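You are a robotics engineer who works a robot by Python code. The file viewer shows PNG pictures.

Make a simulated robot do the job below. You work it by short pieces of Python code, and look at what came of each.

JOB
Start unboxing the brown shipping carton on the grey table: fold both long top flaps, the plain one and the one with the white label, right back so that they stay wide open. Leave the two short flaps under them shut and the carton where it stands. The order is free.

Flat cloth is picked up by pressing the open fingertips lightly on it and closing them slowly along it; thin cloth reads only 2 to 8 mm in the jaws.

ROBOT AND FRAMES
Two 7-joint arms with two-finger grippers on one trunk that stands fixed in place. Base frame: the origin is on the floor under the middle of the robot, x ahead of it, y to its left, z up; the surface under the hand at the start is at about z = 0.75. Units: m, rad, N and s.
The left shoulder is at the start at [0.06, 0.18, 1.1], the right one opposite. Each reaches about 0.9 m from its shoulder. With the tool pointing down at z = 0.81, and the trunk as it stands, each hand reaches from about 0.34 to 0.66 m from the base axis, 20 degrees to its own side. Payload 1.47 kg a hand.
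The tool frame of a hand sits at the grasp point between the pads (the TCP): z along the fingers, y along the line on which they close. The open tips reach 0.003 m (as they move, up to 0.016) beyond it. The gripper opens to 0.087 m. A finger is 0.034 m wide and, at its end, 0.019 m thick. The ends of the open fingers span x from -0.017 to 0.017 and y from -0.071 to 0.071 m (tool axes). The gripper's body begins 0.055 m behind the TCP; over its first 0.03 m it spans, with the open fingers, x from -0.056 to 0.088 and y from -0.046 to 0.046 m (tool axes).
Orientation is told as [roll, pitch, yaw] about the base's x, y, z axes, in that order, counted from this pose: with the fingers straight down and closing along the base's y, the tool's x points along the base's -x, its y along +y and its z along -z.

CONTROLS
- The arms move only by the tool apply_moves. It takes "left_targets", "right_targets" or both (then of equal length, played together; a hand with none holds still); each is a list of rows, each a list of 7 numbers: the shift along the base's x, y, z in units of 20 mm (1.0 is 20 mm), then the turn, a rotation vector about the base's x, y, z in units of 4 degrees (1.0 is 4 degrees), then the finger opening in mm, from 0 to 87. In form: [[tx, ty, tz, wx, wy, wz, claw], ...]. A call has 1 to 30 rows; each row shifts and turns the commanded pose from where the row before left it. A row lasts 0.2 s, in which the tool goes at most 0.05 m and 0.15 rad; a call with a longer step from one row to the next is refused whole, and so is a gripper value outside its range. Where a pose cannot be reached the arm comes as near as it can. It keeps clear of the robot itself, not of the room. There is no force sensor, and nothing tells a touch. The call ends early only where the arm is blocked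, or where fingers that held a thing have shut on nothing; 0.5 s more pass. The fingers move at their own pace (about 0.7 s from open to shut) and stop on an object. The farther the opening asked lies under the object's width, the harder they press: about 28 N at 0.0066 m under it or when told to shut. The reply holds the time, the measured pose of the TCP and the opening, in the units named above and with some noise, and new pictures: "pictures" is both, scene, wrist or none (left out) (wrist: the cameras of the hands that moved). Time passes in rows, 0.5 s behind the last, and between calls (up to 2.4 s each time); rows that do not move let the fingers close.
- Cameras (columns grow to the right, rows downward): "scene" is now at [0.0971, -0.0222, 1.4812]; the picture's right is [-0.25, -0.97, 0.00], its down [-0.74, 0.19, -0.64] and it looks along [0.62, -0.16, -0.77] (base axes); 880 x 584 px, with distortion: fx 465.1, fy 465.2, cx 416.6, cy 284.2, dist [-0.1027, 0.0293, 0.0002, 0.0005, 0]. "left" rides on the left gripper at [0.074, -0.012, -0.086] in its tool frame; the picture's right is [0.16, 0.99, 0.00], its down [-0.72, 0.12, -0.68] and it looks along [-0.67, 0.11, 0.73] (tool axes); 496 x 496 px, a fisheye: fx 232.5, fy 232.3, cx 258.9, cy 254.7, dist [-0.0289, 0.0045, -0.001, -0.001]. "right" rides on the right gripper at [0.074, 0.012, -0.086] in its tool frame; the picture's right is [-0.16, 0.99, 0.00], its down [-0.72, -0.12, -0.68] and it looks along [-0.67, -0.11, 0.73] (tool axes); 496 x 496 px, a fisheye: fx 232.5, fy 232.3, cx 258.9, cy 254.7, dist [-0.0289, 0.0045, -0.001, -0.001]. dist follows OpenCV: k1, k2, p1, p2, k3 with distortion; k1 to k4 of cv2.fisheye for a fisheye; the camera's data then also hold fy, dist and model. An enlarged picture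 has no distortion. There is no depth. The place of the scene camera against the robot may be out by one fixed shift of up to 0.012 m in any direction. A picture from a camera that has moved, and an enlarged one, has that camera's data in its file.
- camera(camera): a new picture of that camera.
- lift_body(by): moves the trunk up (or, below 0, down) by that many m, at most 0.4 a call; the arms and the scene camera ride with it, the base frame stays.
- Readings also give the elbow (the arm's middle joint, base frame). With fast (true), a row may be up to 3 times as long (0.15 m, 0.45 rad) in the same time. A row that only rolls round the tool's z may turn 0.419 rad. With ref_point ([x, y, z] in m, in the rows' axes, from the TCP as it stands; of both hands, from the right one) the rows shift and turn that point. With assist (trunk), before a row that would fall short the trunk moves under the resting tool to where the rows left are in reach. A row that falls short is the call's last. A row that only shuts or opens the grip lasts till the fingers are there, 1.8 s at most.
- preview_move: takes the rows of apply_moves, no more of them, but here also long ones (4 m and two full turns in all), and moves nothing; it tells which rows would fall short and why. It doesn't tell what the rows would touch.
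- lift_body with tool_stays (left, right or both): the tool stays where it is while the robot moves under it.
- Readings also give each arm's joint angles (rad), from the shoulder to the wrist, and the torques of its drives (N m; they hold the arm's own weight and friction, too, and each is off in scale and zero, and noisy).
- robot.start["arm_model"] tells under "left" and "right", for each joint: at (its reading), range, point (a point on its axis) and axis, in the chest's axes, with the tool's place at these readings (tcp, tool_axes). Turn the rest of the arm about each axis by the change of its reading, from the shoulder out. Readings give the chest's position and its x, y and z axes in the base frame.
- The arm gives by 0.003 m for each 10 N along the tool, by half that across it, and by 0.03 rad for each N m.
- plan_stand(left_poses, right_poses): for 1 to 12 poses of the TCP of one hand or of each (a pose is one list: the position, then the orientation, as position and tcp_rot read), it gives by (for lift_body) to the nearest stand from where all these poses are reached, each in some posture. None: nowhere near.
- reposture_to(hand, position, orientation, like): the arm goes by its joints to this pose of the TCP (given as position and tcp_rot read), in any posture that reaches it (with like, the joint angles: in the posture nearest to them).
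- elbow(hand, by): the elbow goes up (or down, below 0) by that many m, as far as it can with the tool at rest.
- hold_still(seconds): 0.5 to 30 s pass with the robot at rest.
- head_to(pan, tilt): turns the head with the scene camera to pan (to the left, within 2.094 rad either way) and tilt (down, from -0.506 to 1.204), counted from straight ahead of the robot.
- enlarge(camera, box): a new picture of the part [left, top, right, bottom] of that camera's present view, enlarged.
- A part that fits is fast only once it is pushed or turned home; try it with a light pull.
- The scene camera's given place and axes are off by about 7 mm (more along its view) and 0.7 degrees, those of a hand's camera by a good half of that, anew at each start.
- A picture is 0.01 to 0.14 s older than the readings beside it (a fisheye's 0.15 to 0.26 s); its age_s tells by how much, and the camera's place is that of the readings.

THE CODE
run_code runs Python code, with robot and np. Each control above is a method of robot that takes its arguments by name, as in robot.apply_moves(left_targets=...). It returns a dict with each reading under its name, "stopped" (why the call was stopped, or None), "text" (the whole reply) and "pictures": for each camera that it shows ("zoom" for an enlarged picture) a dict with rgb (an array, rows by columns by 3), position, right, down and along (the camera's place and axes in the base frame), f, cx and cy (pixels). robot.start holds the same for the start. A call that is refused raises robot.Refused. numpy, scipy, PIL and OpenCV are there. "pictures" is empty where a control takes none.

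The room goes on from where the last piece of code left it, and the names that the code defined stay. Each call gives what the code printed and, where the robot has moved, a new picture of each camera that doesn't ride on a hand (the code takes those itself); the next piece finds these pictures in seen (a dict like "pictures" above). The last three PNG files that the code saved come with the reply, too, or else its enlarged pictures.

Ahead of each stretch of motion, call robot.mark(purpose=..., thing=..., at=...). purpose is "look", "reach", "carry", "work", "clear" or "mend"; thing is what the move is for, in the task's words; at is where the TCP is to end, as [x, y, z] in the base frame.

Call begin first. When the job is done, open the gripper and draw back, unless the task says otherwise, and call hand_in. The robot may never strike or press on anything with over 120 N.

Request:
begin()

```text
The code runs in /workdir/runs/start0.
t: 0.0
left_position: [0.525, 0.1613, 1.2455]
left_tcp_rot: [0.0, -0.001, -0.001]
left_width: 0.0864
left_joint angles: [-0.251, 0.311, 0.035, 1.442, -0.347, 1.497, 0.33]
left_joint torques: [-6.94, -12.59, 4.78, -8.59, 0.12, 0.15, -0.03]
left_elbow: [0.202, 0.2592, 1.4247]
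right_position: [0.5937, -0.3008, 1.179]
right_tcp_rot: [0.0, 0.001, 0.0]
right_width: 0.0867
right_joint angles: [-0.059, 0.468, -0.152, 1.251, -0.284, 1.407, -0.031]
right_joint torques: [-6.02, -17.47, 2.58, -8.32, 0.02, -0.12, 0.01]
right_elbow: [0.2583, -0.2787, 1.3882]
trunk travel left (down, up): [-0.099, 0.131]
chest position: [0.0296, -0.0008, 1.0993]
chest axes: [[1.0, 0.0, 0.0], [0.0, 1.0, 0.0], [0.0, 0.0, 1.0]]
head pan, tilt: [-0.25, 0.874]
at 0 s; pictures: scene
```

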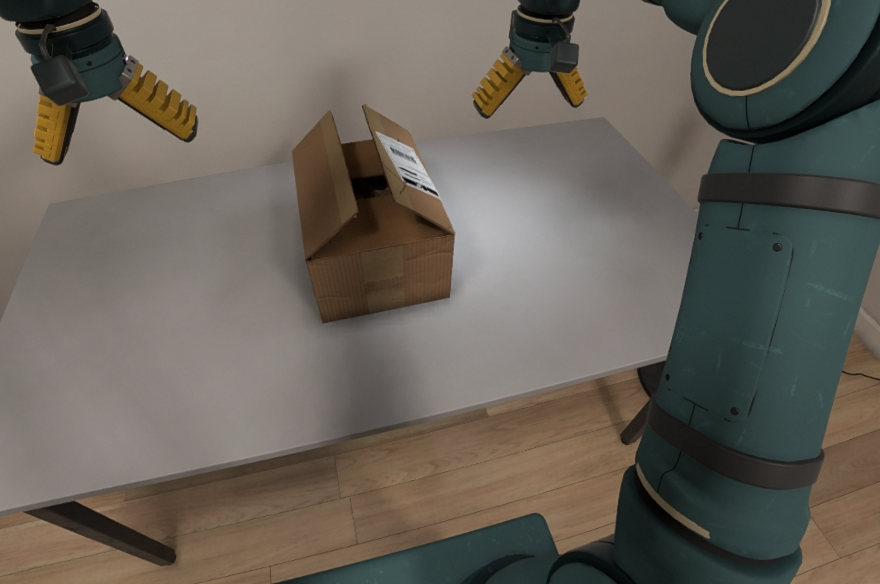

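```python
from PIL import Image
import cv2, json
print({k:(v if k not in('pictures','text') else '') for k,v in robot.start.items()})
s=robot.start['pictures']['scene']
print({k:v for k,v in s.items() if k!='rgb'})
z=robot.enlarge(camera='scene',box=[260,85,500,335])
Z=z['pictures']['zoom']; print({k:v for k,v in Z.items() if k!='rgb'},Z['rgb'].shape)
Image.fromarray(Z['rgb']).save('z.png')
L=robot.camera(camera='left')['pictures']['left']; R=robot.camera(camera='right')['pictures']['right']
Image.fromarray(L['rgb']).save('l.png');Image.fromarray(R['rgb']).save('r.png')
print({k:v for k,v in L.items() if k!='rgb'})
```

```text
{'stopped': None, 'text': '', 't': 0.0, 'left_position': [0.525, 0.1613, 1.2455], 'left_tcp_rot': [0.0, -0.001, -0.001], 'left_width': 0.0864, 'left_joint angles': [-0.251, 0.311, 0.035, 1.442, -0.347, 1.497, 0.33], 'left_joint torques': [-6.94, -12.59, 4.78, -8.59, 0.12, 0.15, -0.03], 'left_elbow': [0.202, 0.2592, 1.4247], 'right_position': [0.5937, -0.3008, 1.179], 'right_tcp_rot': [0.0, 0.001, 0.0], 'right_width': 0.0867, 'right_joint angles': [-0.059, 0.468, -0.152, 1.251, -0.284, 1.407, -0.031], 'right_joint torques': [-6.02, -17.47, 2.58, -8.32, 0.02, -0.12, 0.01], 'right_elbow': [0.2583, -0.2787, 1.3882], 'trunk travel left (down, up)': [-0.099, 0.131], 'chest position': [0.0296, -0.0008, 1.0993], 'chest axes': [[1.0, 0.0, 0.0], [0.0, 1.0, 0.0], [0.0, 0.0, 1.0]], 'head pan, tilt': [-0.25, 0.874], 'pictures': '', 'arm_model': {'left': {'at': [-0.25115, 0.31049, 0.03526, 1.44147, -0.34715, 1.49697, 0.33004], 'range': [[-2.25147, 2.25147], [-1.46608, 2.05949], [-2.56563, 2.56563], [0.03491, 2.56563], [-2.86234, 2.86234], [-2.00713, 2.00713], [-3.00197, 3.00197]], 'point': [[0.03, 0.1229, -0.1556], [0.03, 0.1797, 0.0], [0.0623, 0.2076, 0.1005],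 [0.172, 0.2591, 0.3278], [0.28, 0.2356, 0.3551], [0.4956, 0.1618, 0.3382], [0.4956, 0.1618, 0.2682]], 'axis': [[0.0, 0.3429, 0.9394], [0.2486, 0.9099, -0.3321], [-0.296, -0.2551, -0.9205], [0.281, 0.8978, -0.3392], [-0.9435, 0.3231, 0.0737], [0.324, 0.9461, 0.0002], [-0.0002, -0.0001, 1.0]], 'slides': [False, False, False, False, False, False, False], 'tcp': [0.4956, 0.1618, 0.1458], 'tool_axes': [[-1.0, 0.0, -0.0002], [0.0, 1.0, 0.0001], [0.0002, 0.0001, -1.0]]}, 'right': {'at': [-0.05969, 0.46845, -0.15254, 1.25053, -0.28414, 1.40674, -0.03194], 'range': [[-2.25147, 2.25147], [-1.46608, 2.05949], [-2.56563, 2.56563], [0.03491, 2.56563], [-2.86234, 2.86234], [-2.00713, 2.00713], [-3.00197, 3.00197]], 'point': [[0.03, -0.1229, -0.1556], [0.03, -0.1797, 0.0], [0.0792, -0.2103, 0.0925], [0.2274, -0.2796, 0.2915], [0.339, -0.2937, 0.3094], [0.5643, -0.3009, 0.2721], [0.5643, -0.3009, 0.2021]], 'axis': [[0.0, 0.3429, -0.9394], [-0.0597, 0.9377, 0.3423], [0.4507, -0.2807, 0.8474], [0.0764, 0.9579, 0.2766], [0.9861, -0.0314, -0.1634], [0.0319, 0.9995, 0.0001], [0.0, 0.0001, -1.0]], 'slides': [False, False, False, False, False, False, False], 'tcp': [0.5643, -0.3009, 0.0797], 'tool_axes': [[-1.0, 0.0, 0.0], [0.0, 1.0, 0.0001], [0.0, 0.0001, -1.0]]}}}
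{'position': array([ 0.0971, -0.0222,  1.4812]), 'right': array([-0.2477, -0.9688,  0.    ]), 'down': array([-0.7428,  0.19  , -0.642 ]), 'along': array([ 0.622 , -0.159 , -0.7667]), 'f': 465.1, 'cx': 416.6, 'cy': 284.2, 'fy': 465.2, 'dist': array([-0.1027,  0.0293,  0.0002,  0.0005,  0.    ]), 'model': 'radial', 'age_s': 0.111}
{'position': array([ 0.0971, -0.0222,  1.4812]), 'right': array([-0.2477, -0.9688,  0.    ]), 'down': array([-0.7428,  0.19  , -0.642 ]), 'along': array([ 0.622 , -0.159 , -0.7667]), 'f': 1050.8, 'cx': 526.1, 'cy': 464.0, 'age_s': 0.111} (580, 880, 3)
{'position': array([0.4526, 0.151 , 1.3313]), 'right': array([-1.587e-01,  9.873e-01, -2.000e-04]), 'down': array([0.7228, 0.1164, 0.6812]), 'along': array([ 0.6726,  0.108 , -0.7321]), 'f': 232.5, 'cx': 258.9, 'cy': 254.7, 'fy': 232.3, 'dist': array([-0.0289,  0.0045, -0.001 , -0.001 ]), 'model': 'fisheye', 'age_s': 0.203}
at 0 s; pictures: z.png, l.png, r.png
```

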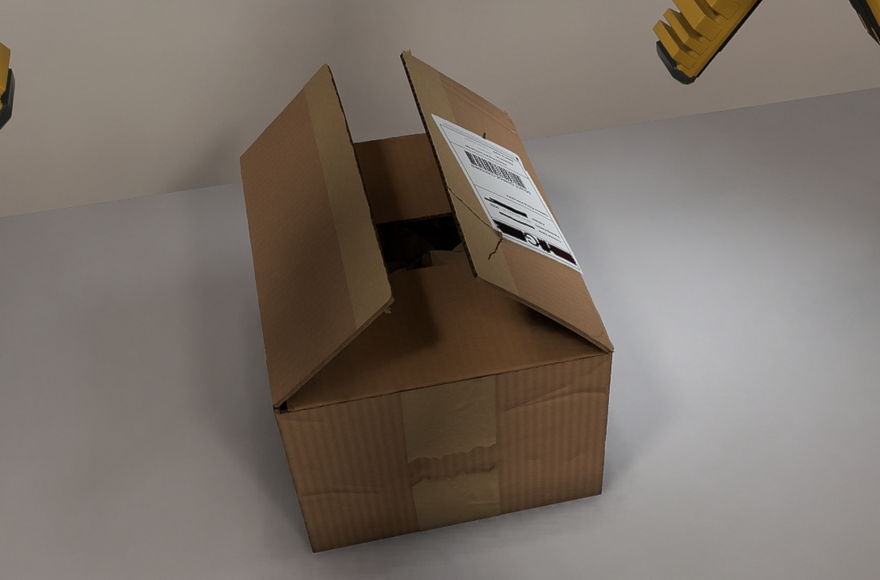

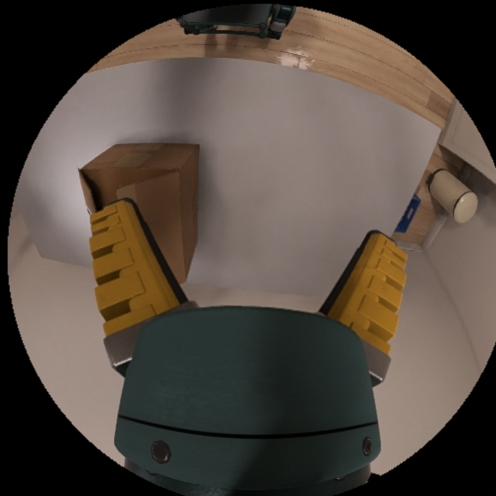

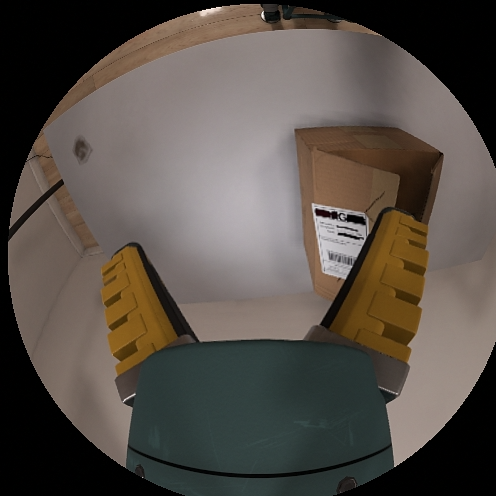

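```python
ZL=robot.enlarge(camera='left',box=[60,120,230,290])['pictures']['zoom']
ZR=robot.enlarge(camera='right',box=[270,110,470,310])['pictures']['zoom']
for n,P in (('zl',ZL),('zr',ZR)):
    print({k:v for k,v in P.items() if k!='rgb'},P['rgb'].shape)
    Image.fromarray(P['rgb']).save(n+'.png')
```

```text
{'position': array([0.4526, 0.151 , 1.3313]), 'right': array([-1.587e-01,  9.873e-01, -2.000e-04]), 'down': array([0.7228, 0.1164, 0.6812]), 'along': array([ 0.6726,  0.108 , -0.7321]), 'f': 361.8, 'cx': 541.5, 'cy': 392.5, 'age_s': 0.203} (496, 496, 3)
{'position': array([ 0.5197, -0.2885,  1.2668]), 'right': array([1.591e-01, 9.872e-01, 5.000e-04]), 'down': array([ 0.7229, -0.1168,  0.6811]), 'along': array([ 0.6725, -0.108 , -0.7322]), 'f': 197.7, 'cx': 71.8, 'cy': 423.9, 'age_s': 0.221} (496, 496, 3)
at 0 s; pictures: zl.png, zr.png
```

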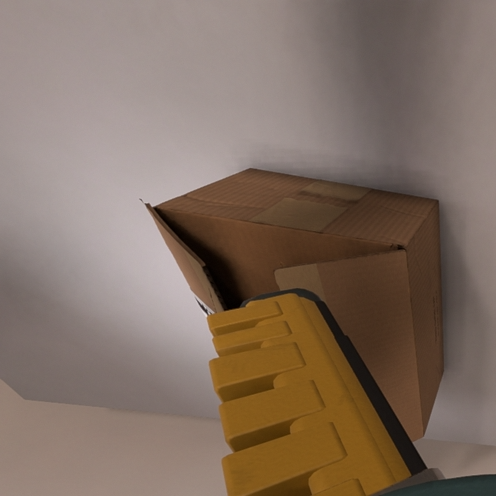

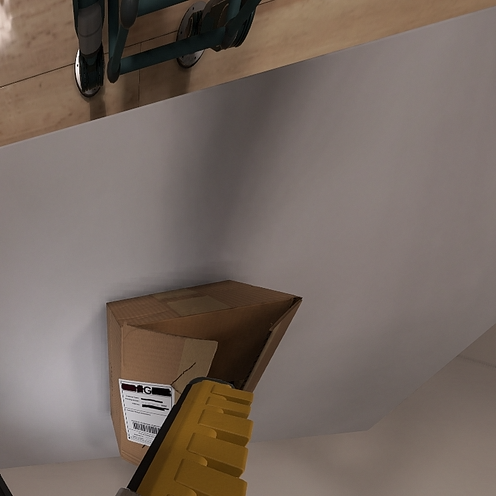

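```python
def ray(P,u,v):
    if P.get('model')=='fisheye':
        K=np.array([[P['f'],0,P['cx']],[0,P['fy'],P['cy']],[0,0,1]])
        x,y=cv2.fisheye.undistortPoints(np.array([[[u,v]]],float),K,np.array(P['dist'],float))[0,0]
    elif P.get('model')=='radial':
        K=np.array([[P['f'],0,P['cx']],[0,P['fy'],P['cy']],[0,0,1]])
        x,y=cv2.undistortPoints(np.array([[[u,v]]],float),K,np.array(P['dist'],float))[0,0]
    else:
        x,y=(u-P['cx'])/P['f'],(v-P['cy'])/P['f']
    d=x*np.array(P['right'])+y*np.array(P['down'])+np.array(P['along'])
    return np.array(P['position'],float),d/np.linalg.norm(d)
def tri(obs):
    A=np.zeros((3,3));b=np.zeros(3);rs=[ray(*o) for o in obs]
    for o,d in rs:
        M=np.eye(3)-np.outer(d,d);A+=M;b+=M@o
    p=np.linalg.solve(A,b)
    return p.round(4),[round(float(np.linalg.norm(np.cross(p-o,d))),4) for o,d in rs]
def onz(P,u,v,z):
    o,d=ray(P,u,v);return (o+d*(z-o[2])/d[2]).round(4)
print('TL',tri([(Z,275,408),(ZL,405,248),(ZR,302,298)]))
print('TR',tri([(Z,613,350),(ZL,155,207),(ZR,121,322)]))
print('BL',tri([(Z,313,552),(ZL,438,200),(ZR,229,280)]))
print('BR',tri([(Z,602,493),(ZL,250,168),(ZR,106,303)]))
print('Ltip',tri([(Z,392,298),(ZL,275,270)]))
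print('Rtip',tri([(Z,477,277),(ZR,218,342)]))
print(onz(Z,313,552,.75),onz(Z,602,493,.75))
Z2=robot.enlarge(camera='scene',box=[290,170,470,290])['pictures']['zoom']
Z3=robot.enlarge(camera='scene',box=[280,95,440,205])['pictures']['zoom']
ZL2=robot.enlarge(camera='left',box=[70,140,150,220])['pictures']['zoom']
for n,P in (('z2',Z2),('z3',Z3),('zl2',ZL2)):
    Image.fromarray(P['rgb']).save(n+'.png')
```

```text
TL (array([0.6304, 0.0263, 0.9369]), [0.0028, 0.0038, 0.0017])
TR (array([ 0.6282, -0.2253,  0.9316]), [0.0048, 0.0031, 0.0037])
BL (array([0.6304, 0.0259, 0.7605]), [0.0024, 0.0041, 0.0018])
BR (array([ 0.6318, -0.2281,  0.7582]), [0.0025, 0.0045, 0.0022])
Ltip (array([ 0.6327, -0.0665,  1.0165]), [0.0022, 0.0022])
Rtip (array([ 0.6384, -0.1262,  1.0206]), [0.0005, 0.0005])
[0.6408 0.0254 0.75  ] [ 0.6411 -0.2308  0.75  ]
at 0 s; pictures: z2.png, z3.png, zl2.png
```

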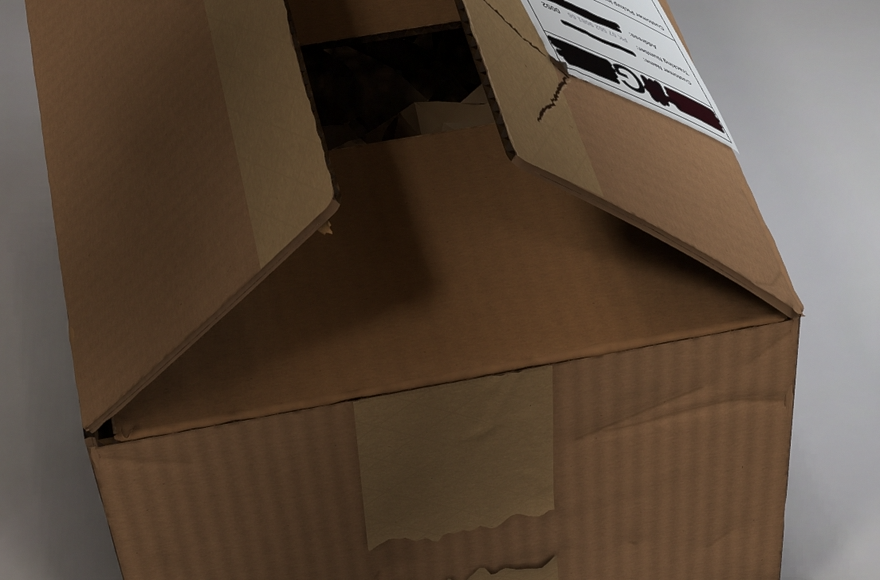

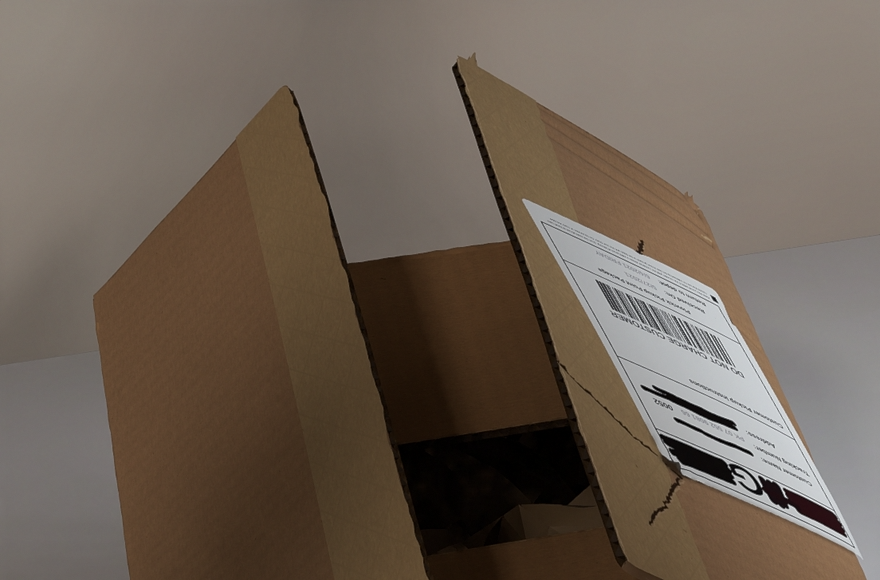

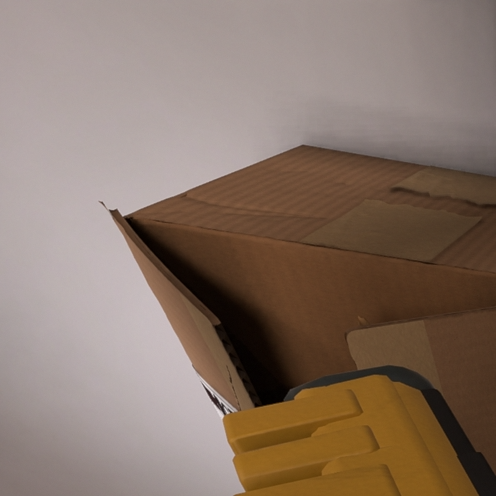

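```python
print('Lhinge',onz(Z,275,408,.935),onz(Z,240,158,.935))
print('Rhinge',onz(Z,613,350,.935),onz(Z,511,116,.935))
print('Ltip',onz(Z,392,298,1.018),onz(Z,328,65,1.018))
print('Rtip',onz(Z,477,277,1.018),onz(Z,403,53,1.018))
print(tri([(Z,240,158),(ZL,424,436)]), tri([(Z,511,116),(ZR,121,456)]))
for p in [(0,515),(668,358),(603,118),(50,204)]: print(onz(s,*p,.755))
```

```text
Lhinge [0.6346 0.0243 0.935 ] [0.9504 0.0244 0.935 ]
Rhinge [ 0.6316 -0.2257  0.935 ] [ 0.9563 -0.2272  0.935 ]
Ltip [ 0.6339 -0.0677  1.018 ] [ 0.9393 -0.0652  1.018 ]
Rtip [ 0.6407 -0.1269  1.018 ] [ 0.943  -0.1298  1.018 ]
(array([0.9612, 0.0258, 0.9259]), [0.002, 0.002]) (array([ 0.9558, -0.2264,  0.9376]), [0.002, 0.002])
[0.3985 0.5587 0.755 ]
[ 0.399  -0.5787  0.755 ]
[ 1.1825 -0.8821  0.755 ]
[1.1789 0.6713 0.755 ]
at 0 s; pictures: none, as the robot has not moved
```

```python
G1=robot.enlarge(camera='scene',box=[440,0,640,133])['pictures']['zoom']
G2=robot.enlarge(camera='scene',box=[0,0,260,173])['pictures']['zoom']
Image.fromarray(G1['rgb']).save('g1.png');Image.fromarray(G2['rgb']).save('g2.png')
for P in (G1,G2): print({k:v for k,v in P.items() if k!='rgb'},P['rgb'].shape)
```

```text
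{'position': array([ 0.0971, -0.0222,  1.4812]), 'right': array([-0.2477, -0.9688,  0.    ]), 'down': array([-0.7428,  0.19  , -0.642 ]), 'along': array([ 0.622 , -0.159 , -0.7667]), 'f': 1821.1, 'cx': -69.3, 'cy': 1178.7, 'age_s': 0.111} (580, 880, 3)
{'position': array([ 0.0971, -0.0222,  1.4812]), 'right': array([-0.2477, -0.9688,  0.    ]), 'down': array([-0.7428,  0.19  , -0.642 ]), 'along': array([ 0.622 , -0.159 , -0.7667]), 'f': 1359.5, 'cx': 1340.9, 'cy': 911.0, 'age_s': 0.111} (580, 880, 3)
at 0 s; pictures: g1.png, g2.png
```

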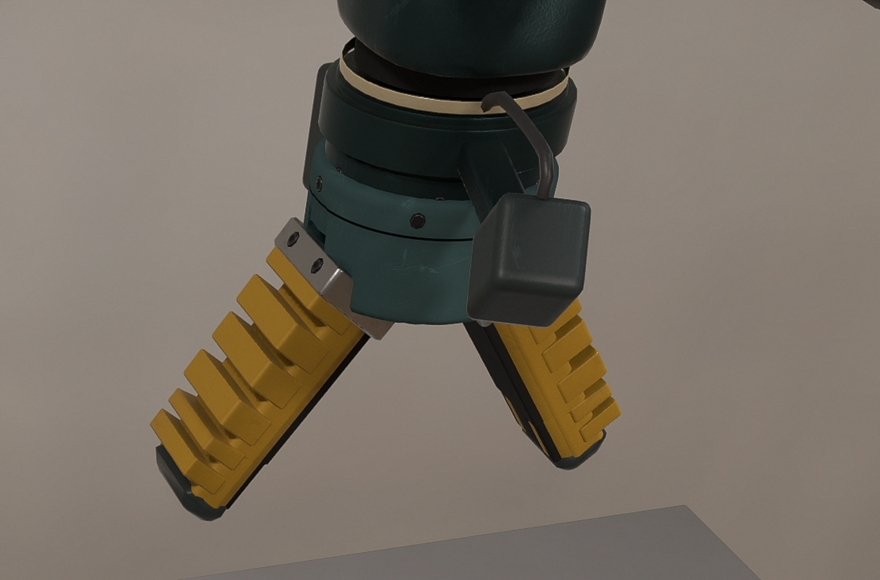

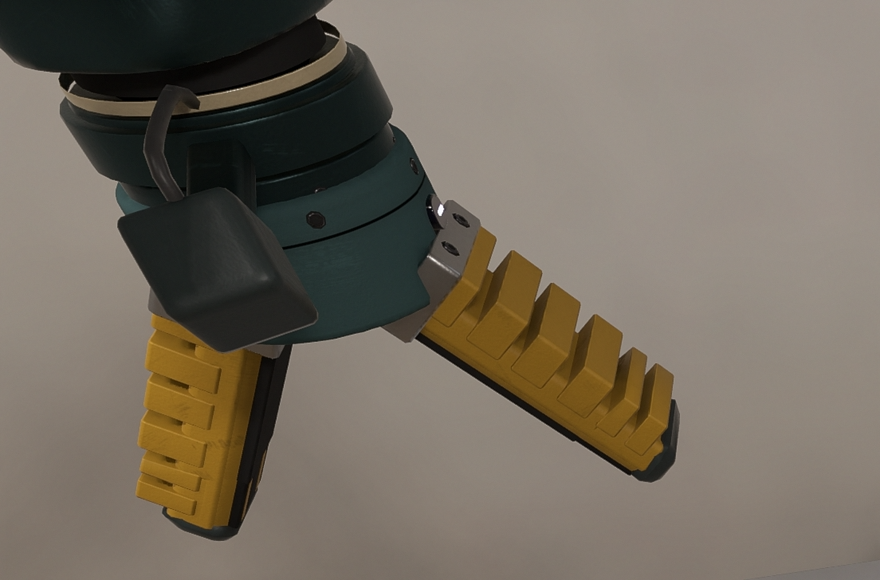

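```python
from scipy.spatial.transform import Rotation as Rot, Slerp
from scipy.interpolate import PchipInterpolator as Pch
R0=Rot.from_matrix(np.diag([-1.,1,-1]))
SG={'left':1,'right':-1}
HY={'left':0.025,'right':-0.226}; HZ=0.937; FL=0.125; XT=0.715
def ori(h,lean=20,beta=0):
    s=SG[h]
    return Rot.from_euler('x',s*beta,degrees=True)*Rot.from_euler('y',-lean,degrees=True)*Rot.from_euler('z',-s*90,degrees=True)
def pose(h,w,hh,beta=0,x=None,lean=20):
    Rr=ori(h,lean,beta); zt=(Rr*R0).apply([0,0,1])
    tip=np.array([XT if x is None else x,HY[h]+SG[h]*w,HZ+hh])
    return tip-0.014*zt,Rr
cmd={h:(np.array(robot.start[h+'_position']),Rot.from_euler('xyz',robot.start[h+'_tcp_rot'])) for h in SG}
def rows(h,poses,claw=0,start=None):
    p,Rr=start or cmd[h];out=[]
    for i,(q,Q) in enumerate(poses):
        c=claw[i] if hasattr(claw,'__len__') else claw
        out.append([*((q-p)/0.02),*(np.degrees((Q*Rr.inv()).as_rotvec())/4),c]);p,Rr=q,Q
    return [[float(v) for v in r] for r in out]
def ease(n,a=0.2):
    t=(np.arange(n)+.5)/n; v=np.minimum(1,np.minimum(t,1-t)/a); return np.cumsum(v)/v.sum()
def bez(P0,P1,P2,R_0,R_1,n,rotend=1.0):
    sl=Slerp([0,1],Rot.concatenate([R_0,R_1]))
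    return [((1-t)**2*P0+2*t*(1-t)*P1+t*t*P2,sl(min(1,t/rotend))) for t in ease(n)]
# hand model points (tool frame)
fp=np.array([[x,y*(0.019+(0.014-z)*0.16),z] for z in np.linspace(-.055,.014,36) for x in np.linspace(-.017,.017,7) for y in (-1,0,1)])
bp=np.array([[x,y,z] for z in (-.055,-.07,-.085,-.12) for x in np.linspace(-.056,.088,15) for y in (-.044,0,.044)])
def flapang(h,ps):
    p,Rr=ps;o=[]
    for pts in (fp,bp):
        W=p+(Rr*R0).apply(pts); w=SG[h]*(W[:,1]-HY[h]); hh=W[:,2]-HZ; r=np.hypot(w,hh)
        a=np.degrees(np.arctan2(hh,-w))%360; m=(r<FL)&(W[:,0]>.632)
        o.append((round(a[m].max()),round(r[m][a[m].argmax()],3)) if m.any() else ('clear',round(r.min()-FL,3)))
    return o
# arc of the fingertip about the hinge: polar angle -> radius, tilt
PS=[22,42,78,120,175,205,240]
rho=Pch(PS,[0.130,0.109,0.095,0.088,0.084,0.085,0.088]); bet=Pch(PS,[0,0,0,0,-6,-16,-28])
def arc(h,psi):
    r=float(rho(psi));a=np.radians(psi)
    return pose(h,-r*np.cos(a),r*np.sin(a),float(bet(psi)))
for psi in [22,30,42,60,78,100,120,150,175,205,225,240]:
    ps=arc('left',psi);print(psi,ps[0].round(3),flapang('left',ps))
preL=pose('left',-0.1205,0.115,x=XT-0.022)
appL=bez(cmd['left'][0],preL[0]+np.array([-0.035,0.01,0.11]),preL[0],cmd['left'][1],preL[1],16,0.95)
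rl=rows('left',appL+[arc('left',p) for p in [22,42,60,78,100,120,150,175,205,225,240]])
print(np.array(rl)[:16].round(2))
print(robot.preview_move(left_targets=rl)['text'])
```

```text
22 [ 0.71  -0.096  0.999] [(34, np.float64(0.124)), (74, np.float64(0.118))]
30 [ 0.71  -0.079  1.01 ] [(46, np.float64(0.125)), (83, np.float64(0.125))]
42 [ 0.71  -0.056  1.023] [(59, np.float64(0.125)), (93, np.float64(0.123))]
60 [ 0.71  -0.025  1.037] [(75, np.float64(0.125)), ('clear', np.float64(0.012))]
78 [0.71  0.005 1.043] [(89, np.float64(0.125)), ('clear', np.float64(0.018))]
100 [0.71  0.041 1.039] [(112, np.float64(0.089)), ('clear', np.float64(0.014))]
120 [0.71  0.069 1.026] [(131, np.float64(0.093)), ('clear', np.float64(0.001))]
150 [0.71  0.099 0.993] [(159, np.float64(0.097)), (131, np.float64(0.123))]
175 [0.71  0.11  0.957] [(181, np.float64(0.1)), (152, np.float64(0.118))]
205 [0.71  0.106 0.914] [(212, np.float64(0.07)), (178, np.float64(0.116))]
225 [0.71  0.091 0.888] [(235, np.float64(0.074)), (194, np.float64(0.118))]
240 [0.71  0.075 0.872] [(251, np.float64(0.078)), (207, np.float64(0.122))]
[[ 0.16 -0.3  -0.09  0.05 -0.05 -0.29  0.  ]
 [ 0.46 -0.88 -0.26  0.15 -0.15 -0.86  0.  ]
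 [ 0.74 -1.39 -0.45  0.25 -0.25 -1.43  0.  ]
 [ 0.89 -1.65 -0.6   0.32 -0.32 -1.83  0.  ]
 [ 0.84 -1.51 -0.62  0.32 -0.32 -1.83  0.  ]
 [ 0.78 -1.36 -0.64  0.32 -0.32 -1.83  0.  ]
 [ 0.72 -1.22 -0.67  0.32 -0.32 -1.83  0.  ]
 [ 0.67 -1.07 -0.69  0.32 -0.32 -1.83  0.  ]
 [ 0.61 -0.93 -0.72  0.32 -0.32 -1.83  0.  ]
 [ 0.55 -0.79 -0.74  0.32 -0.32 -1.83  0.  ]
 [ 0.49 -0.64 -0.76  0.32 -0.32 -1.83  0.  ]
 [ 0.44 -0.5  -0.79  0.32 -0.32 -1.83  0.  ]
 [ 0.38 -0.35 -0.81  0.32 -0.32 -1.83  0.  ]
 [ 0.26 -0.18 -0.65  0.25 -0.25 -1.4   0.  ]
 [ 0.14 -0.06 -0.4   0.    0.    0.    0.  ]
 [ 0.04 -0.01 -0.13  0.    0.    0.    0.  ]]
every row is in reach
at 0 s; pictures: scene
```

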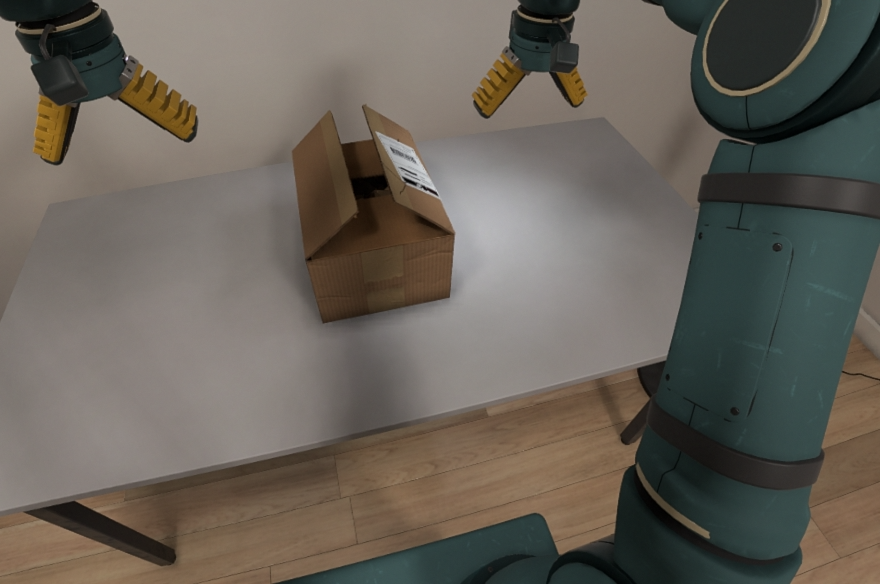

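```python
log=[]
def go(Lp=None,Rp=None,claw=0,pictures='both'):
    kw={}
    if Lp: kw['left_targets']=rows('left',Lp,claw)
    if Rp: kw['right_targets']=rows('right',Rp,claw)
    r=robot.apply_moves(pictures=pictures,**kw)
    if Lp: cmd['left']=Lp[-1]
    if Rp: cmd['right']=Rp[-1]
    print('stopped',r['stopped'],'t',r['t'])
    for h in SG:
        print(h,r[h+'_position'],'err',(np.array(r[h+'_position'])-cmd[h][0]).round(4),'rot err',np.degrees((Rot.from_euler('xyz',r[h+'_tcp_rot'])*cmd[h][1].inv()).as_rotvec()).round(1),r[h+'_width'])
        print('  q',r[h+'_joint angles'],'\n  tau',r[h+'_joint torques'],'elbow',r[h+'_elbow'])
    log.append(r);return r
robot.mark(purpose='reach',thing='plain long flap',at=[float(v) for v in arc('left',22)[0]])
r=go(appL)
print(r['text'])
Image.fromarray(r['pictures']['left']['rgb']).save('l.png')
Z4=robot.enlarge(camera='scene',box=[280,100,480,260])['pictures']['zoom'];Image.fromarray(Z4['rgb']).save('z.png')
```

```text
stopped None t 3.6
left [0.6879, -0.095, 1.0648] err [-0.0003  0.0005 -0.0004] rot err [ 0.2 -0.1 -0. ] 0.0
  q [-0.384, 1.014, 0.244, 1.049, -0.785, 1.072, -0.75] 
  tau [-10.09, -22.34, 5.14, -7.54, -0.21, -0.18, 0.02] elbow [0.3593, 0.1119, 1.2974]
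right [0.5936, -0.3007, 1.179] err [-0.0001  0.0001  0.    ] rot err [0. 0. 0.] 0.0867
  q [-0.059, 0.468, -0.152, 1.251, -0.284, 1.407, -0.031] 
  tau [-6.48, -17.68, 2.42, -7.94, 0.08, -0.05, -0.13] elbow [0.2583, -0.2787, 1.3882]
t: 3.6
left_position: [0.6879, -0.095, 1.0648]
left_tcp_rot: [0.35, 0.004, -1.571]
left_width: 0.0
left_joint angles: [-0.384, 1.014, 0.244, 1.049, -0.785, 1.072, -0.75]
left_joint torques: [-10.09, -22.34, 5.14, -7.54, -0.21, -0.18, 0.02]
left_elbow: [0.3593, 0.1119, 1.2974]
right_position: [0.5936, -0.3007, 1.179]
right_tcp_rot: [0.0, 0.001, 0.0]
right_width: 0.0867
right_joint angles: [-0.059, 0.468, -0.152, 1.251, -0.284, 1.407, -0.031]
right_joint torques: [-6.48, -17.68, 2.42, -7.94, 0.08, -0.05, -0.13]
right_elbow: [0.2583, -0.2787, 1.3882]
left joints allow a turn about the tool's z of: [2.269, -4.538]
trunk travel left (down, up): [-0.099, 0.131]
chest position: [0.0296, -0.0008, 1.0993]
chest axes: [[1.0, 0.0, 0.0], [0.0, 1.0, 0.0], [0.0, 0.0, 1.0]]
head pan, tilt: [-0.25, 0.874]
at 4 s; pictures: scene, l.png, z.png
```

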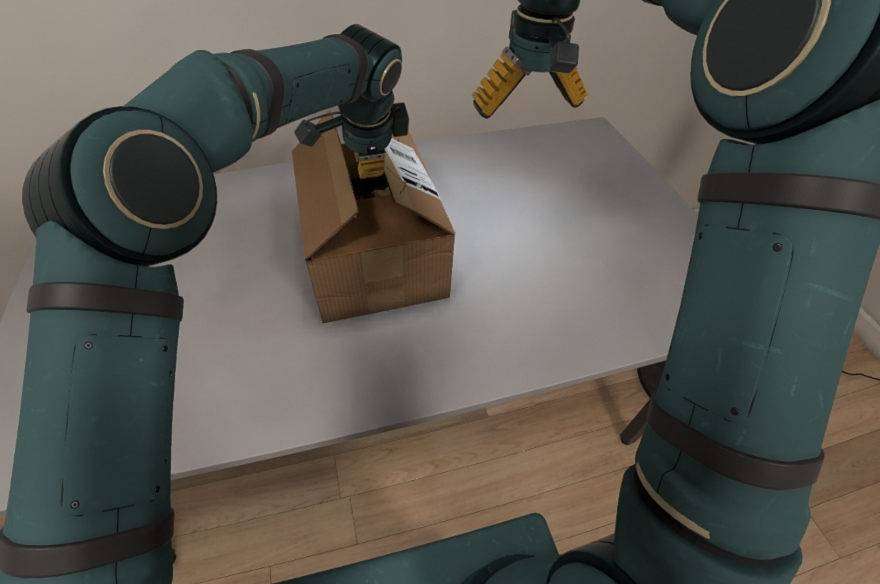

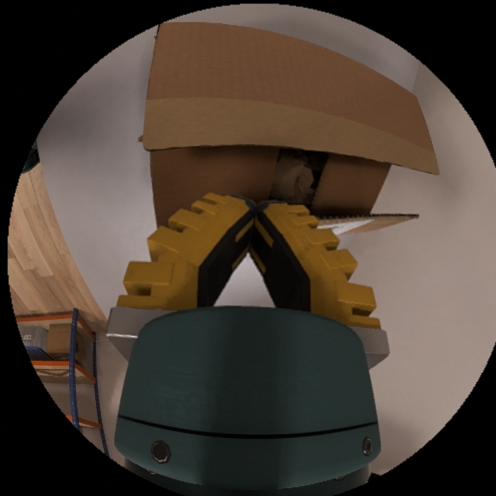

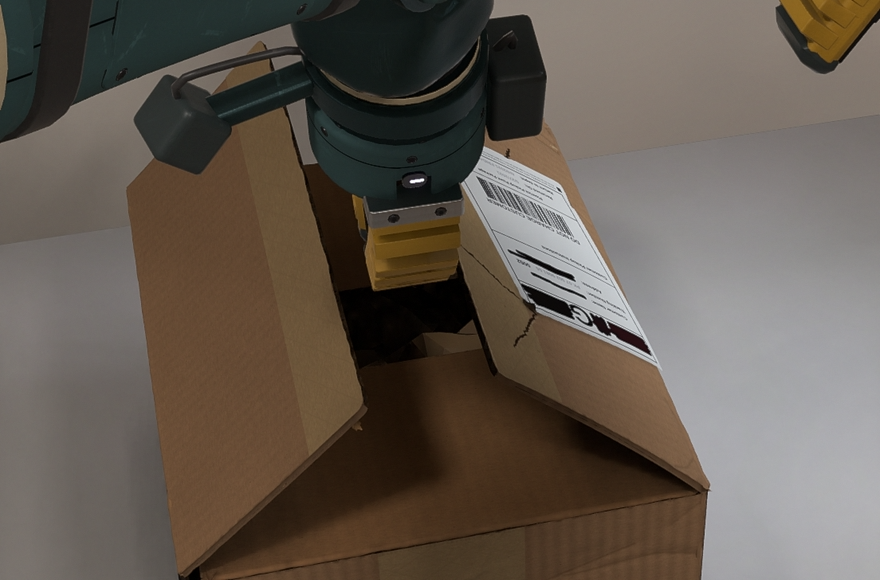

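```python
def proj(P,X):
    d=np.array(X)-P['position'];c=np.array([d@P['right'],d@P['down'],d@P['along']])
    return np.array([P['f']*c[0]/c[2]+P['cx'],P['f']*c[1]/c[2]+P['cy']]).round(1)
L1=r['pictures']['left']
print('tcp px',proj(Z4,r['left_position']))
print('finger sides',onz(Z4,373,288,1.058),onz(Z4,457,279,1.058))
print('edges',onz(Z4,343,310,1.018),onz(Z4,468,290,1.018))
print('Ltip near',tri([(Z,392,298),(L1,145,149),(ZL,275,270)]),'far',tri([(Z,328,65),(L1,438,174)]))
print('Rtip far',tri([(Z,403,53),(L1,419,216)]))
print('Lhinge near',tri([(Z,275,406),(L1,160,23)]),'far',tri([(Z,240,158),(L1,416,96)]))
```

```text
tcp px [395.2 230.5]
finger sides [ 0.6601 -0.08    1.058 ] [ 0.6574 -0.1152  1.058 ]
edges [ 0.7009 -0.0696  1.018 ] [ 0.7012 -0.1272  1.018 ]
Ltip near (array([ 0.6352, -0.0644,  1.0137]), [0.0043, 0.0061, 0.0034]) far (array([ 1.0306, -0.0666,  0.9702]), [0.0038, 0.0038])
Rtip far (array([ 0.9942, -0.1359,  0.9908]), [0.0009, 0.0009])
Lhinge near (array([0.6343, 0.0283, 0.9392]), [0.0047, 0.0047]) far (array([0.8684, 0.0201, 0.9884]), [0.0007, 0.0007])
at 4 s; pictures: none, as the robot has not moved
```

```python
def lin(a,b,ts):
    sl=Slerp([0,1],Rot.concatenate([a[1],b[1]]))
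    return [(a[0]+(b[0]-a[0])*t,sl(min(1,t))) for t in ts]
ins=lin(cmd['left'],arc('left',22),[0.15,0.45,0.78,0.98])
sw=[arc('left',p) for p in [25,30,37,45,54,63,72,81,90,97,102]]
robot.mark(purpose='work',thing='plain long flap',at=[float(v) for v in sw[-1][0]])
r=go(ins+sw)
Image.fromarray(r['pictures']['left']['rgb']).save('l.png')
Z5=robot.enlarge(camera='scene',box=[260,85,500,335])['pictures']['zoom'];Image.fromarray(Z5['rgb']).save('z.png')
```

```text
stopped None t 7.1
left [0.7122, 0.0446, 1.0375] err [ 0.002   0.0008 -0.001 ] rot err [ 0.2 -0.1 -0. ] 0.0
  q [-0.136, 0.881, 0.257, 1.244, -0.803, 0.929, -0.892] 
  tau [-10.13, -20.93, 6.4, -7.32, -0.17, -0.17, 0.04] elbow [0.3578, 0.2039, 1.3073]
right [0.5937, -0.3007, 1.179] err [0.     0.0001 0.    ] rot err [0. 0. 0.] 0.0867
  q [-0.059, 0.468, -0.152, 1.25, -0.284, 1.407, -0.031] 
  tau [-6.62, -17.74, 1.98, -8.09, 0.0, -0.05, 0.0] elbow [0.2583, -0.2787, 1.3882]
at 7 s; pictures: scene, l.png, z.png
```

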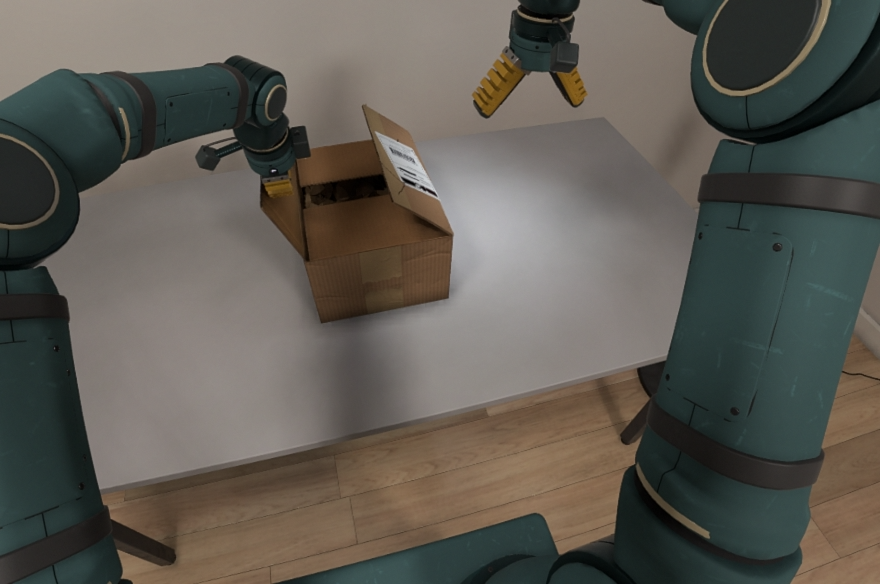

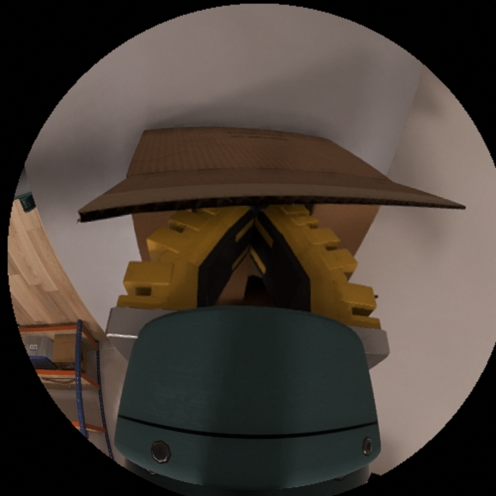

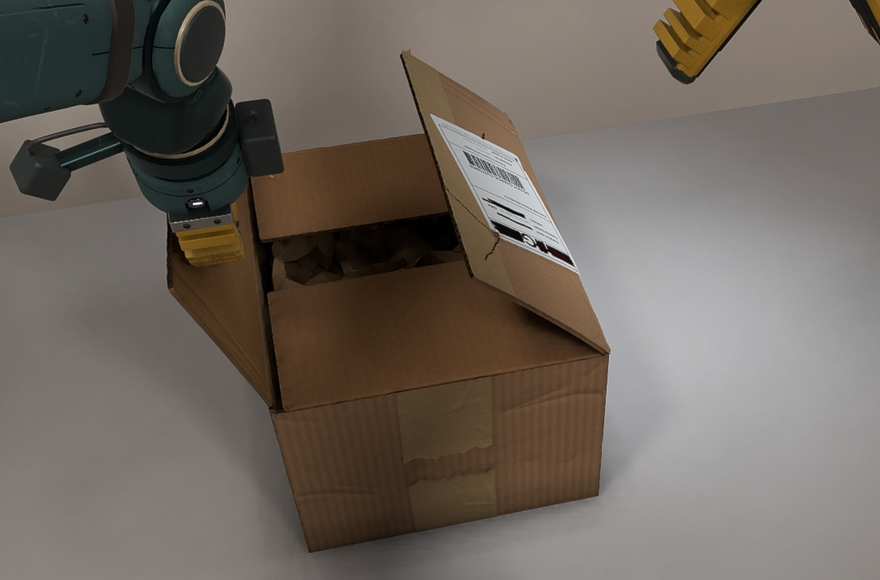

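```python
HY.update(left=0.028,right=-0.223)
inR=pose('right',-0.129,0.048)
def bez3(P0,P1,P2,P3,R_0,R_1,n,rotend):
    sl=Slerp([0,1],Rot.concatenate([R_0,R_1]))
    return [((1-t)**3*P0+3*t*(1-t)**2*P1+3*t*t*(1-t)*P2+t**3*P3,sl(min(1,t/rotend))) for t in ease(n)]
P0=cmd['right'][0]
appR=bez3(P0,P0+np.array([0.06,0.15,-0.01]),inR[0]+np.array([-0.04,0.004,0.12]),inR[0],cmd['right'][1],inR[1],19,0.76)
print(np.array([p for p,_ in appR]).round(3))
lp=[arc('left',102+20*t) for t in ease(19)]
pv=robot.preview_move(left_targets=rows('left',lp),right_targets=rows('right',appR));print(pv['text'])
print(np.abs(np.linalg.norm(np.array(rows('right',appR))[:,3:6],axis=1)).max()*4)
```

```text
[[ 0.595 -0.297  1.179]
 [ 0.6   -0.286  1.178]
 [ 0.607 -0.267  1.176]
 [ 0.616 -0.244  1.172]
 [ 0.626 -0.22   1.168]
 [ 0.634 -0.198  1.161]
 [ 0.642 -0.179  1.154]
 [ 0.649 -0.162  1.145]
 [ 0.656 -0.146  1.135]
 [ 0.663 -0.133  1.124]
 [ 0.669 -0.122  1.111]
 [ 0.675 -0.113  1.097]
 [ 0.682 -0.105  1.081]
 [ 0.688 -0.1    1.063]
 [ 0.695 -0.096  1.044]
 [ 0.701 -0.094  1.025]
 [ 0.706 -0.094  1.01 ]
 [ 0.709 -0.094  1.001]
 [ 0.71  -0.094  0.998]]
every row is in reach
7.9357921431852585
at 7 s; pictures: scene
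```

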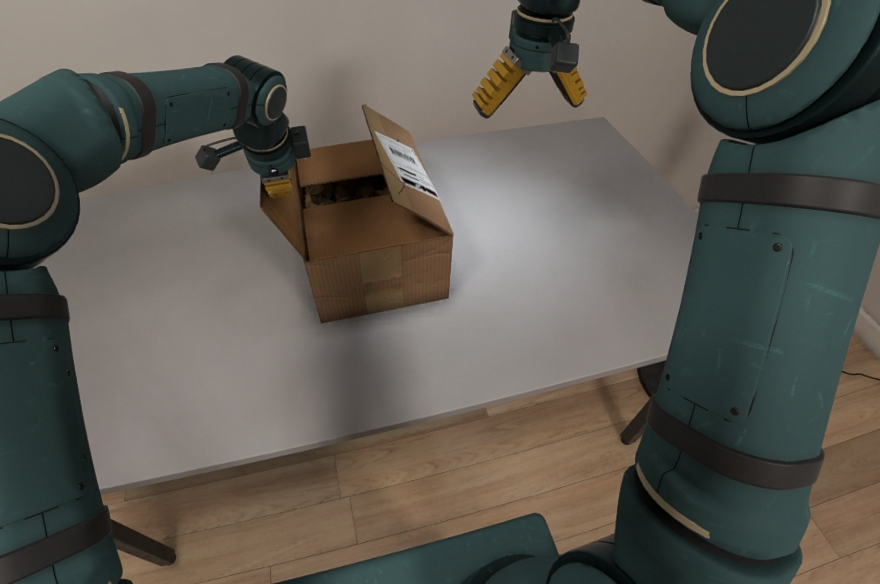

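```python
robot.mark(purpose='reach',thing='long flap with the white label',at=[float(v) for v in inR[0]])
r=go(lp,appR)
Image.fromarray(np.hstack([r['pictures']['left']['rgb'],r['pictures']['right']['rgb']])).save('l.png')
Z5=robot.enlarge(camera='scene',box=[260,85,500,335])['pictures']['zoom'];Image.fromarray(Z5['rgb']).save('z.png')
```

```text
stopped None t 11.4
left [0.71, 0.0752, 1.0243] err [-0.0002  0.0007 -0.0003] rot err [ 0.2 -0.1 -0. ] 0.0
  q [-0.082, 0.857, 0.248, 1.299, -0.806, 0.876, -0.918] 
  tau [-9.94, -20.72, 6.37, -7.45, -0.08, -0.12, 0.01] elbow [0.3566, 0.2192, 1.3069]
right [0.7093, -0.0945, 0.9981] err [-0.0009 -0.0005 -0.0001] rot err [0.2 0.1 0. ] 0.0
  q [-0.122, 0.855, 0.098, 1.34, -0.689, 0.764, -0.991] 
  tau [-8.5, -21.66, 3.16, -6.89, -0.21, -0.52, 0.03] elbow [0.3574, -0.2137, 1.3104]
at 11 s; pictures: scene, l.png, z.png
```

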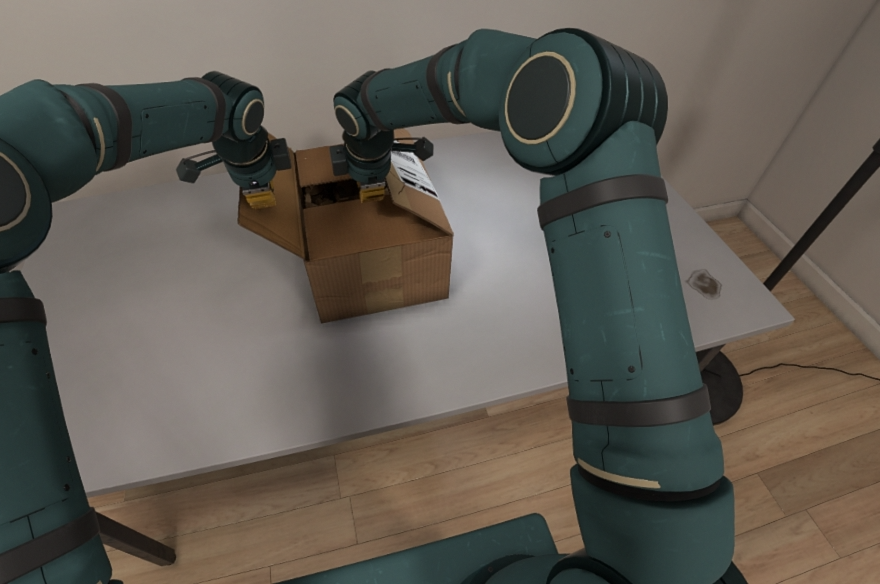

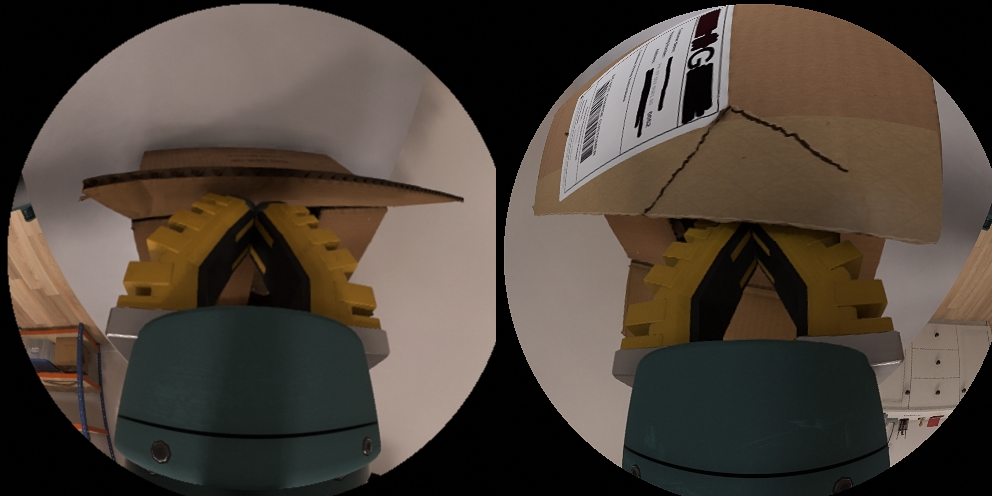

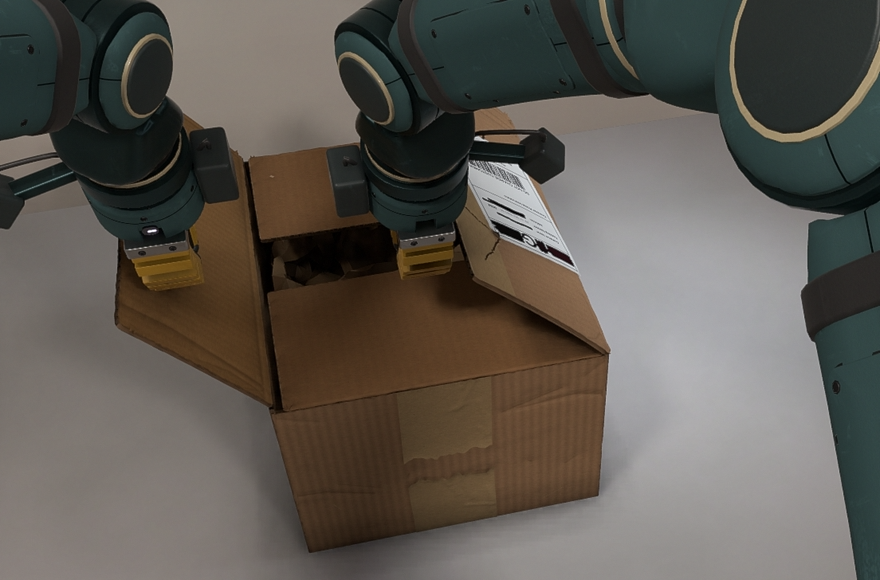

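```python
psR=[22,26,32,40,49,58,67,76,85,94,103,112,121,130,139,148,157,166,175,183,189,192]
psL=[122,122,122.5,123,124,125,126,127.5,129,131,133,136,139,143,148,154,161,168,176,183,189,192]
rp=[arc('right',p) for p in psR];lp=[arc('left',p) for p in psL]
robot.mark(purpose='work',thing='both long top flaps',at=[float(v) for v in rp[-1][0]])
r=go(lp,rp)
Image.fromarray(np.hstack([r['pictures']['left']['rgb'],r['pictures']['right']['rgb']])).save('l.png')
Z5=robot.enlarge(camera='scene',box=[180,95,570,350])['pictures']['zoom'];Image.fromarray(Z5['rgb']).save('z.png')
```

```text
stopped None t 16.2
left [0.7121, 0.1155, 0.9318] err [ 0.0019  0.0024 -0.0006] rot err [-0.1  0.2  0.1] 0.0
  q [0.136, 0.932, 0.311, 1.389, -0.742, 0.609, -1.018] 
  tau [-9.25, -20.39, 7.33, -6.45, 0.06, -0.2, -0.08] elbow [0.3696, 0.2743, 1.2666]
right [0.7105, -0.3089, 0.9329] err [ 0.0003 -0.0008  0.0005] rot err [ 0.1  0.  -0. ] 0.0
  q [0.424, 0.871, 0.304, 1.272, -0.452, 0.682, -1.562] 
  tau [-8.72, -23.71, 4.88, -5.76, 0.12, -0.64, -0.02] elbow [0.3404, -0.3576, 1.2537]
at 16 s; pictures: scene, l.png, z.png
```

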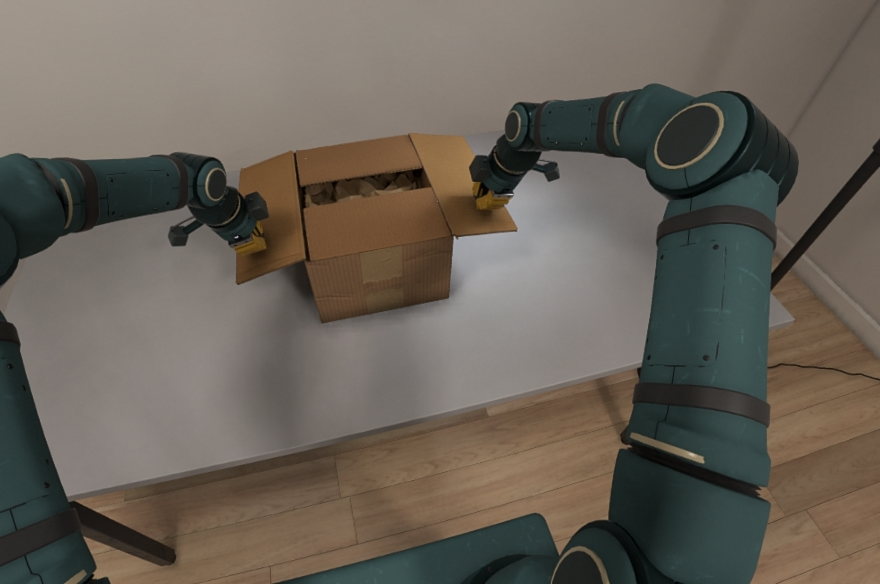

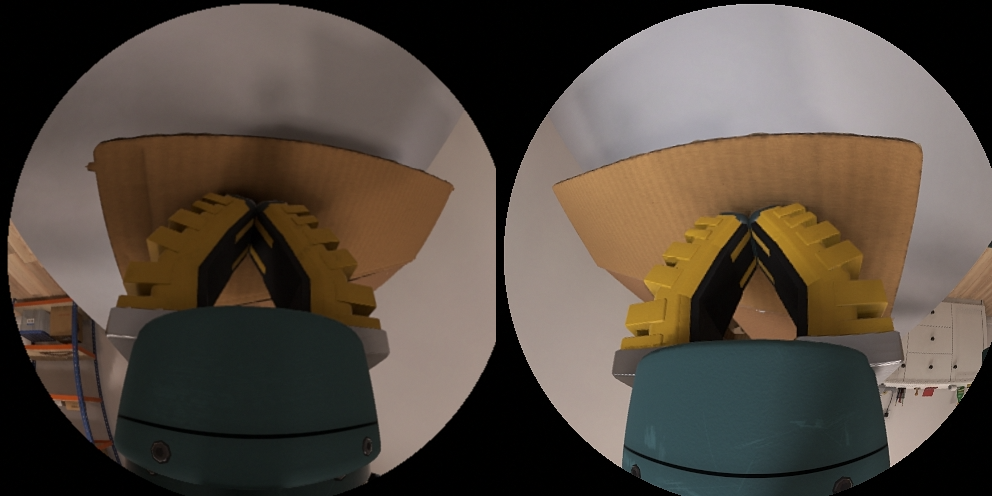

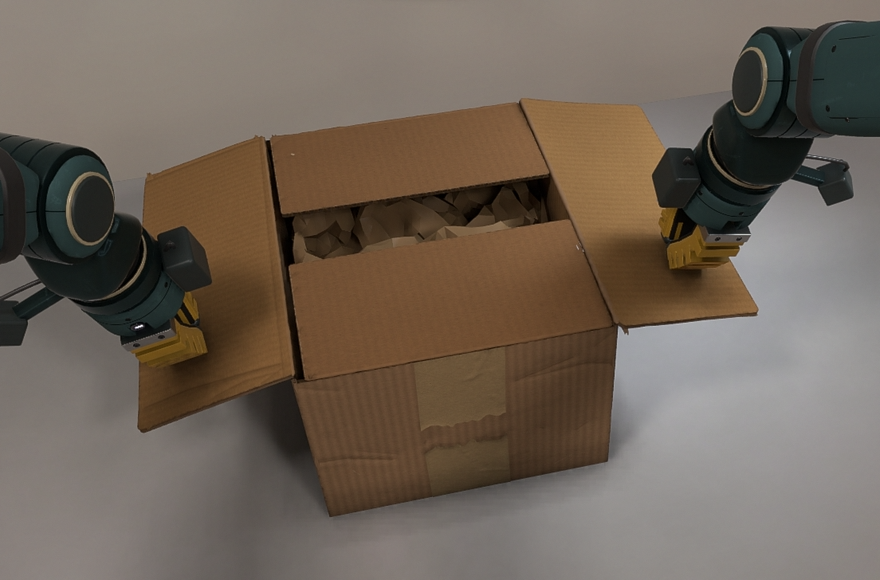

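```python
def fang(P,h,u,v,x=0.637):
    o,d=ray(P,u,v);X=o+d*(x-o[0])/d[0];w=SG[h]*(X[1]-HY[h]);hh=X[2]-HZ
    return round(np.degrees(np.arctan2(hh,-w))%360,1),round(np.hypot(w,hh),3)
print(fang(Z5,'left',139,431),fang(Z5,'right',757,314))
ps=[194,199,205,211,217,222,225]
rp=[arc('right',p) for p in ps];lp=[arc('left',p) for p in ps]
print(robot.preview_move(left_targets=rows('left',lp+[arc('left',240)]),right_targets=rows('right',rp+[arc('right',240)]))['text'])
robot.mark(purpose='work',thing='both long top flaps',at=[float(v) for v in rp[-1][0]])
r=go(lp,rp)
Image.fromarray(np.hstack([r['pictures']['left']['rgb'],r['pictures']['right']['rgb']])).save('l.png')
Z6=robot.enlarge(camera='scene',box=[180,95,570,350])['pictures']['zoom'];Image.fromarray(Z6['rgb']).save('z.png')
```

```text
(np.float64(194.9), np.float64(0.121)) (np.float64(192.6), np.float64(0.125))
every row is in reach
stopped None t 17.9
left [0.7105, 0.0954, 0.8873] err [ 0.0003  0.0012 -0.0007] rot err [-0.2 -0.2  0.1] 0.0
  q [0.267, 1.037, 0.435, 1.391, -0.663, 0.482, -1.11] 
  tau [-10.96, -19.61, 8.44, -4.92, 0.21, -0.32, 0.02] elbow [0.383, 0.3019, 1.2228]
right [0.7104, -0.2897, 0.8894] err [ 0.0002 -0.0005  0.0014] rot err [-0.2  0.  -0. ] 0.0
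  q [0.545, 0.988, 0.44, 1.241, -0.34, 0.661, -1.674] 
  tau [-7.72, -24.25, 5.77, -4.6, 0.33, -0.48, -0.04] elbow [0.3423, -0.3854, 1.2067]
at 18 s; pictures: scene, l.png, z.png
```

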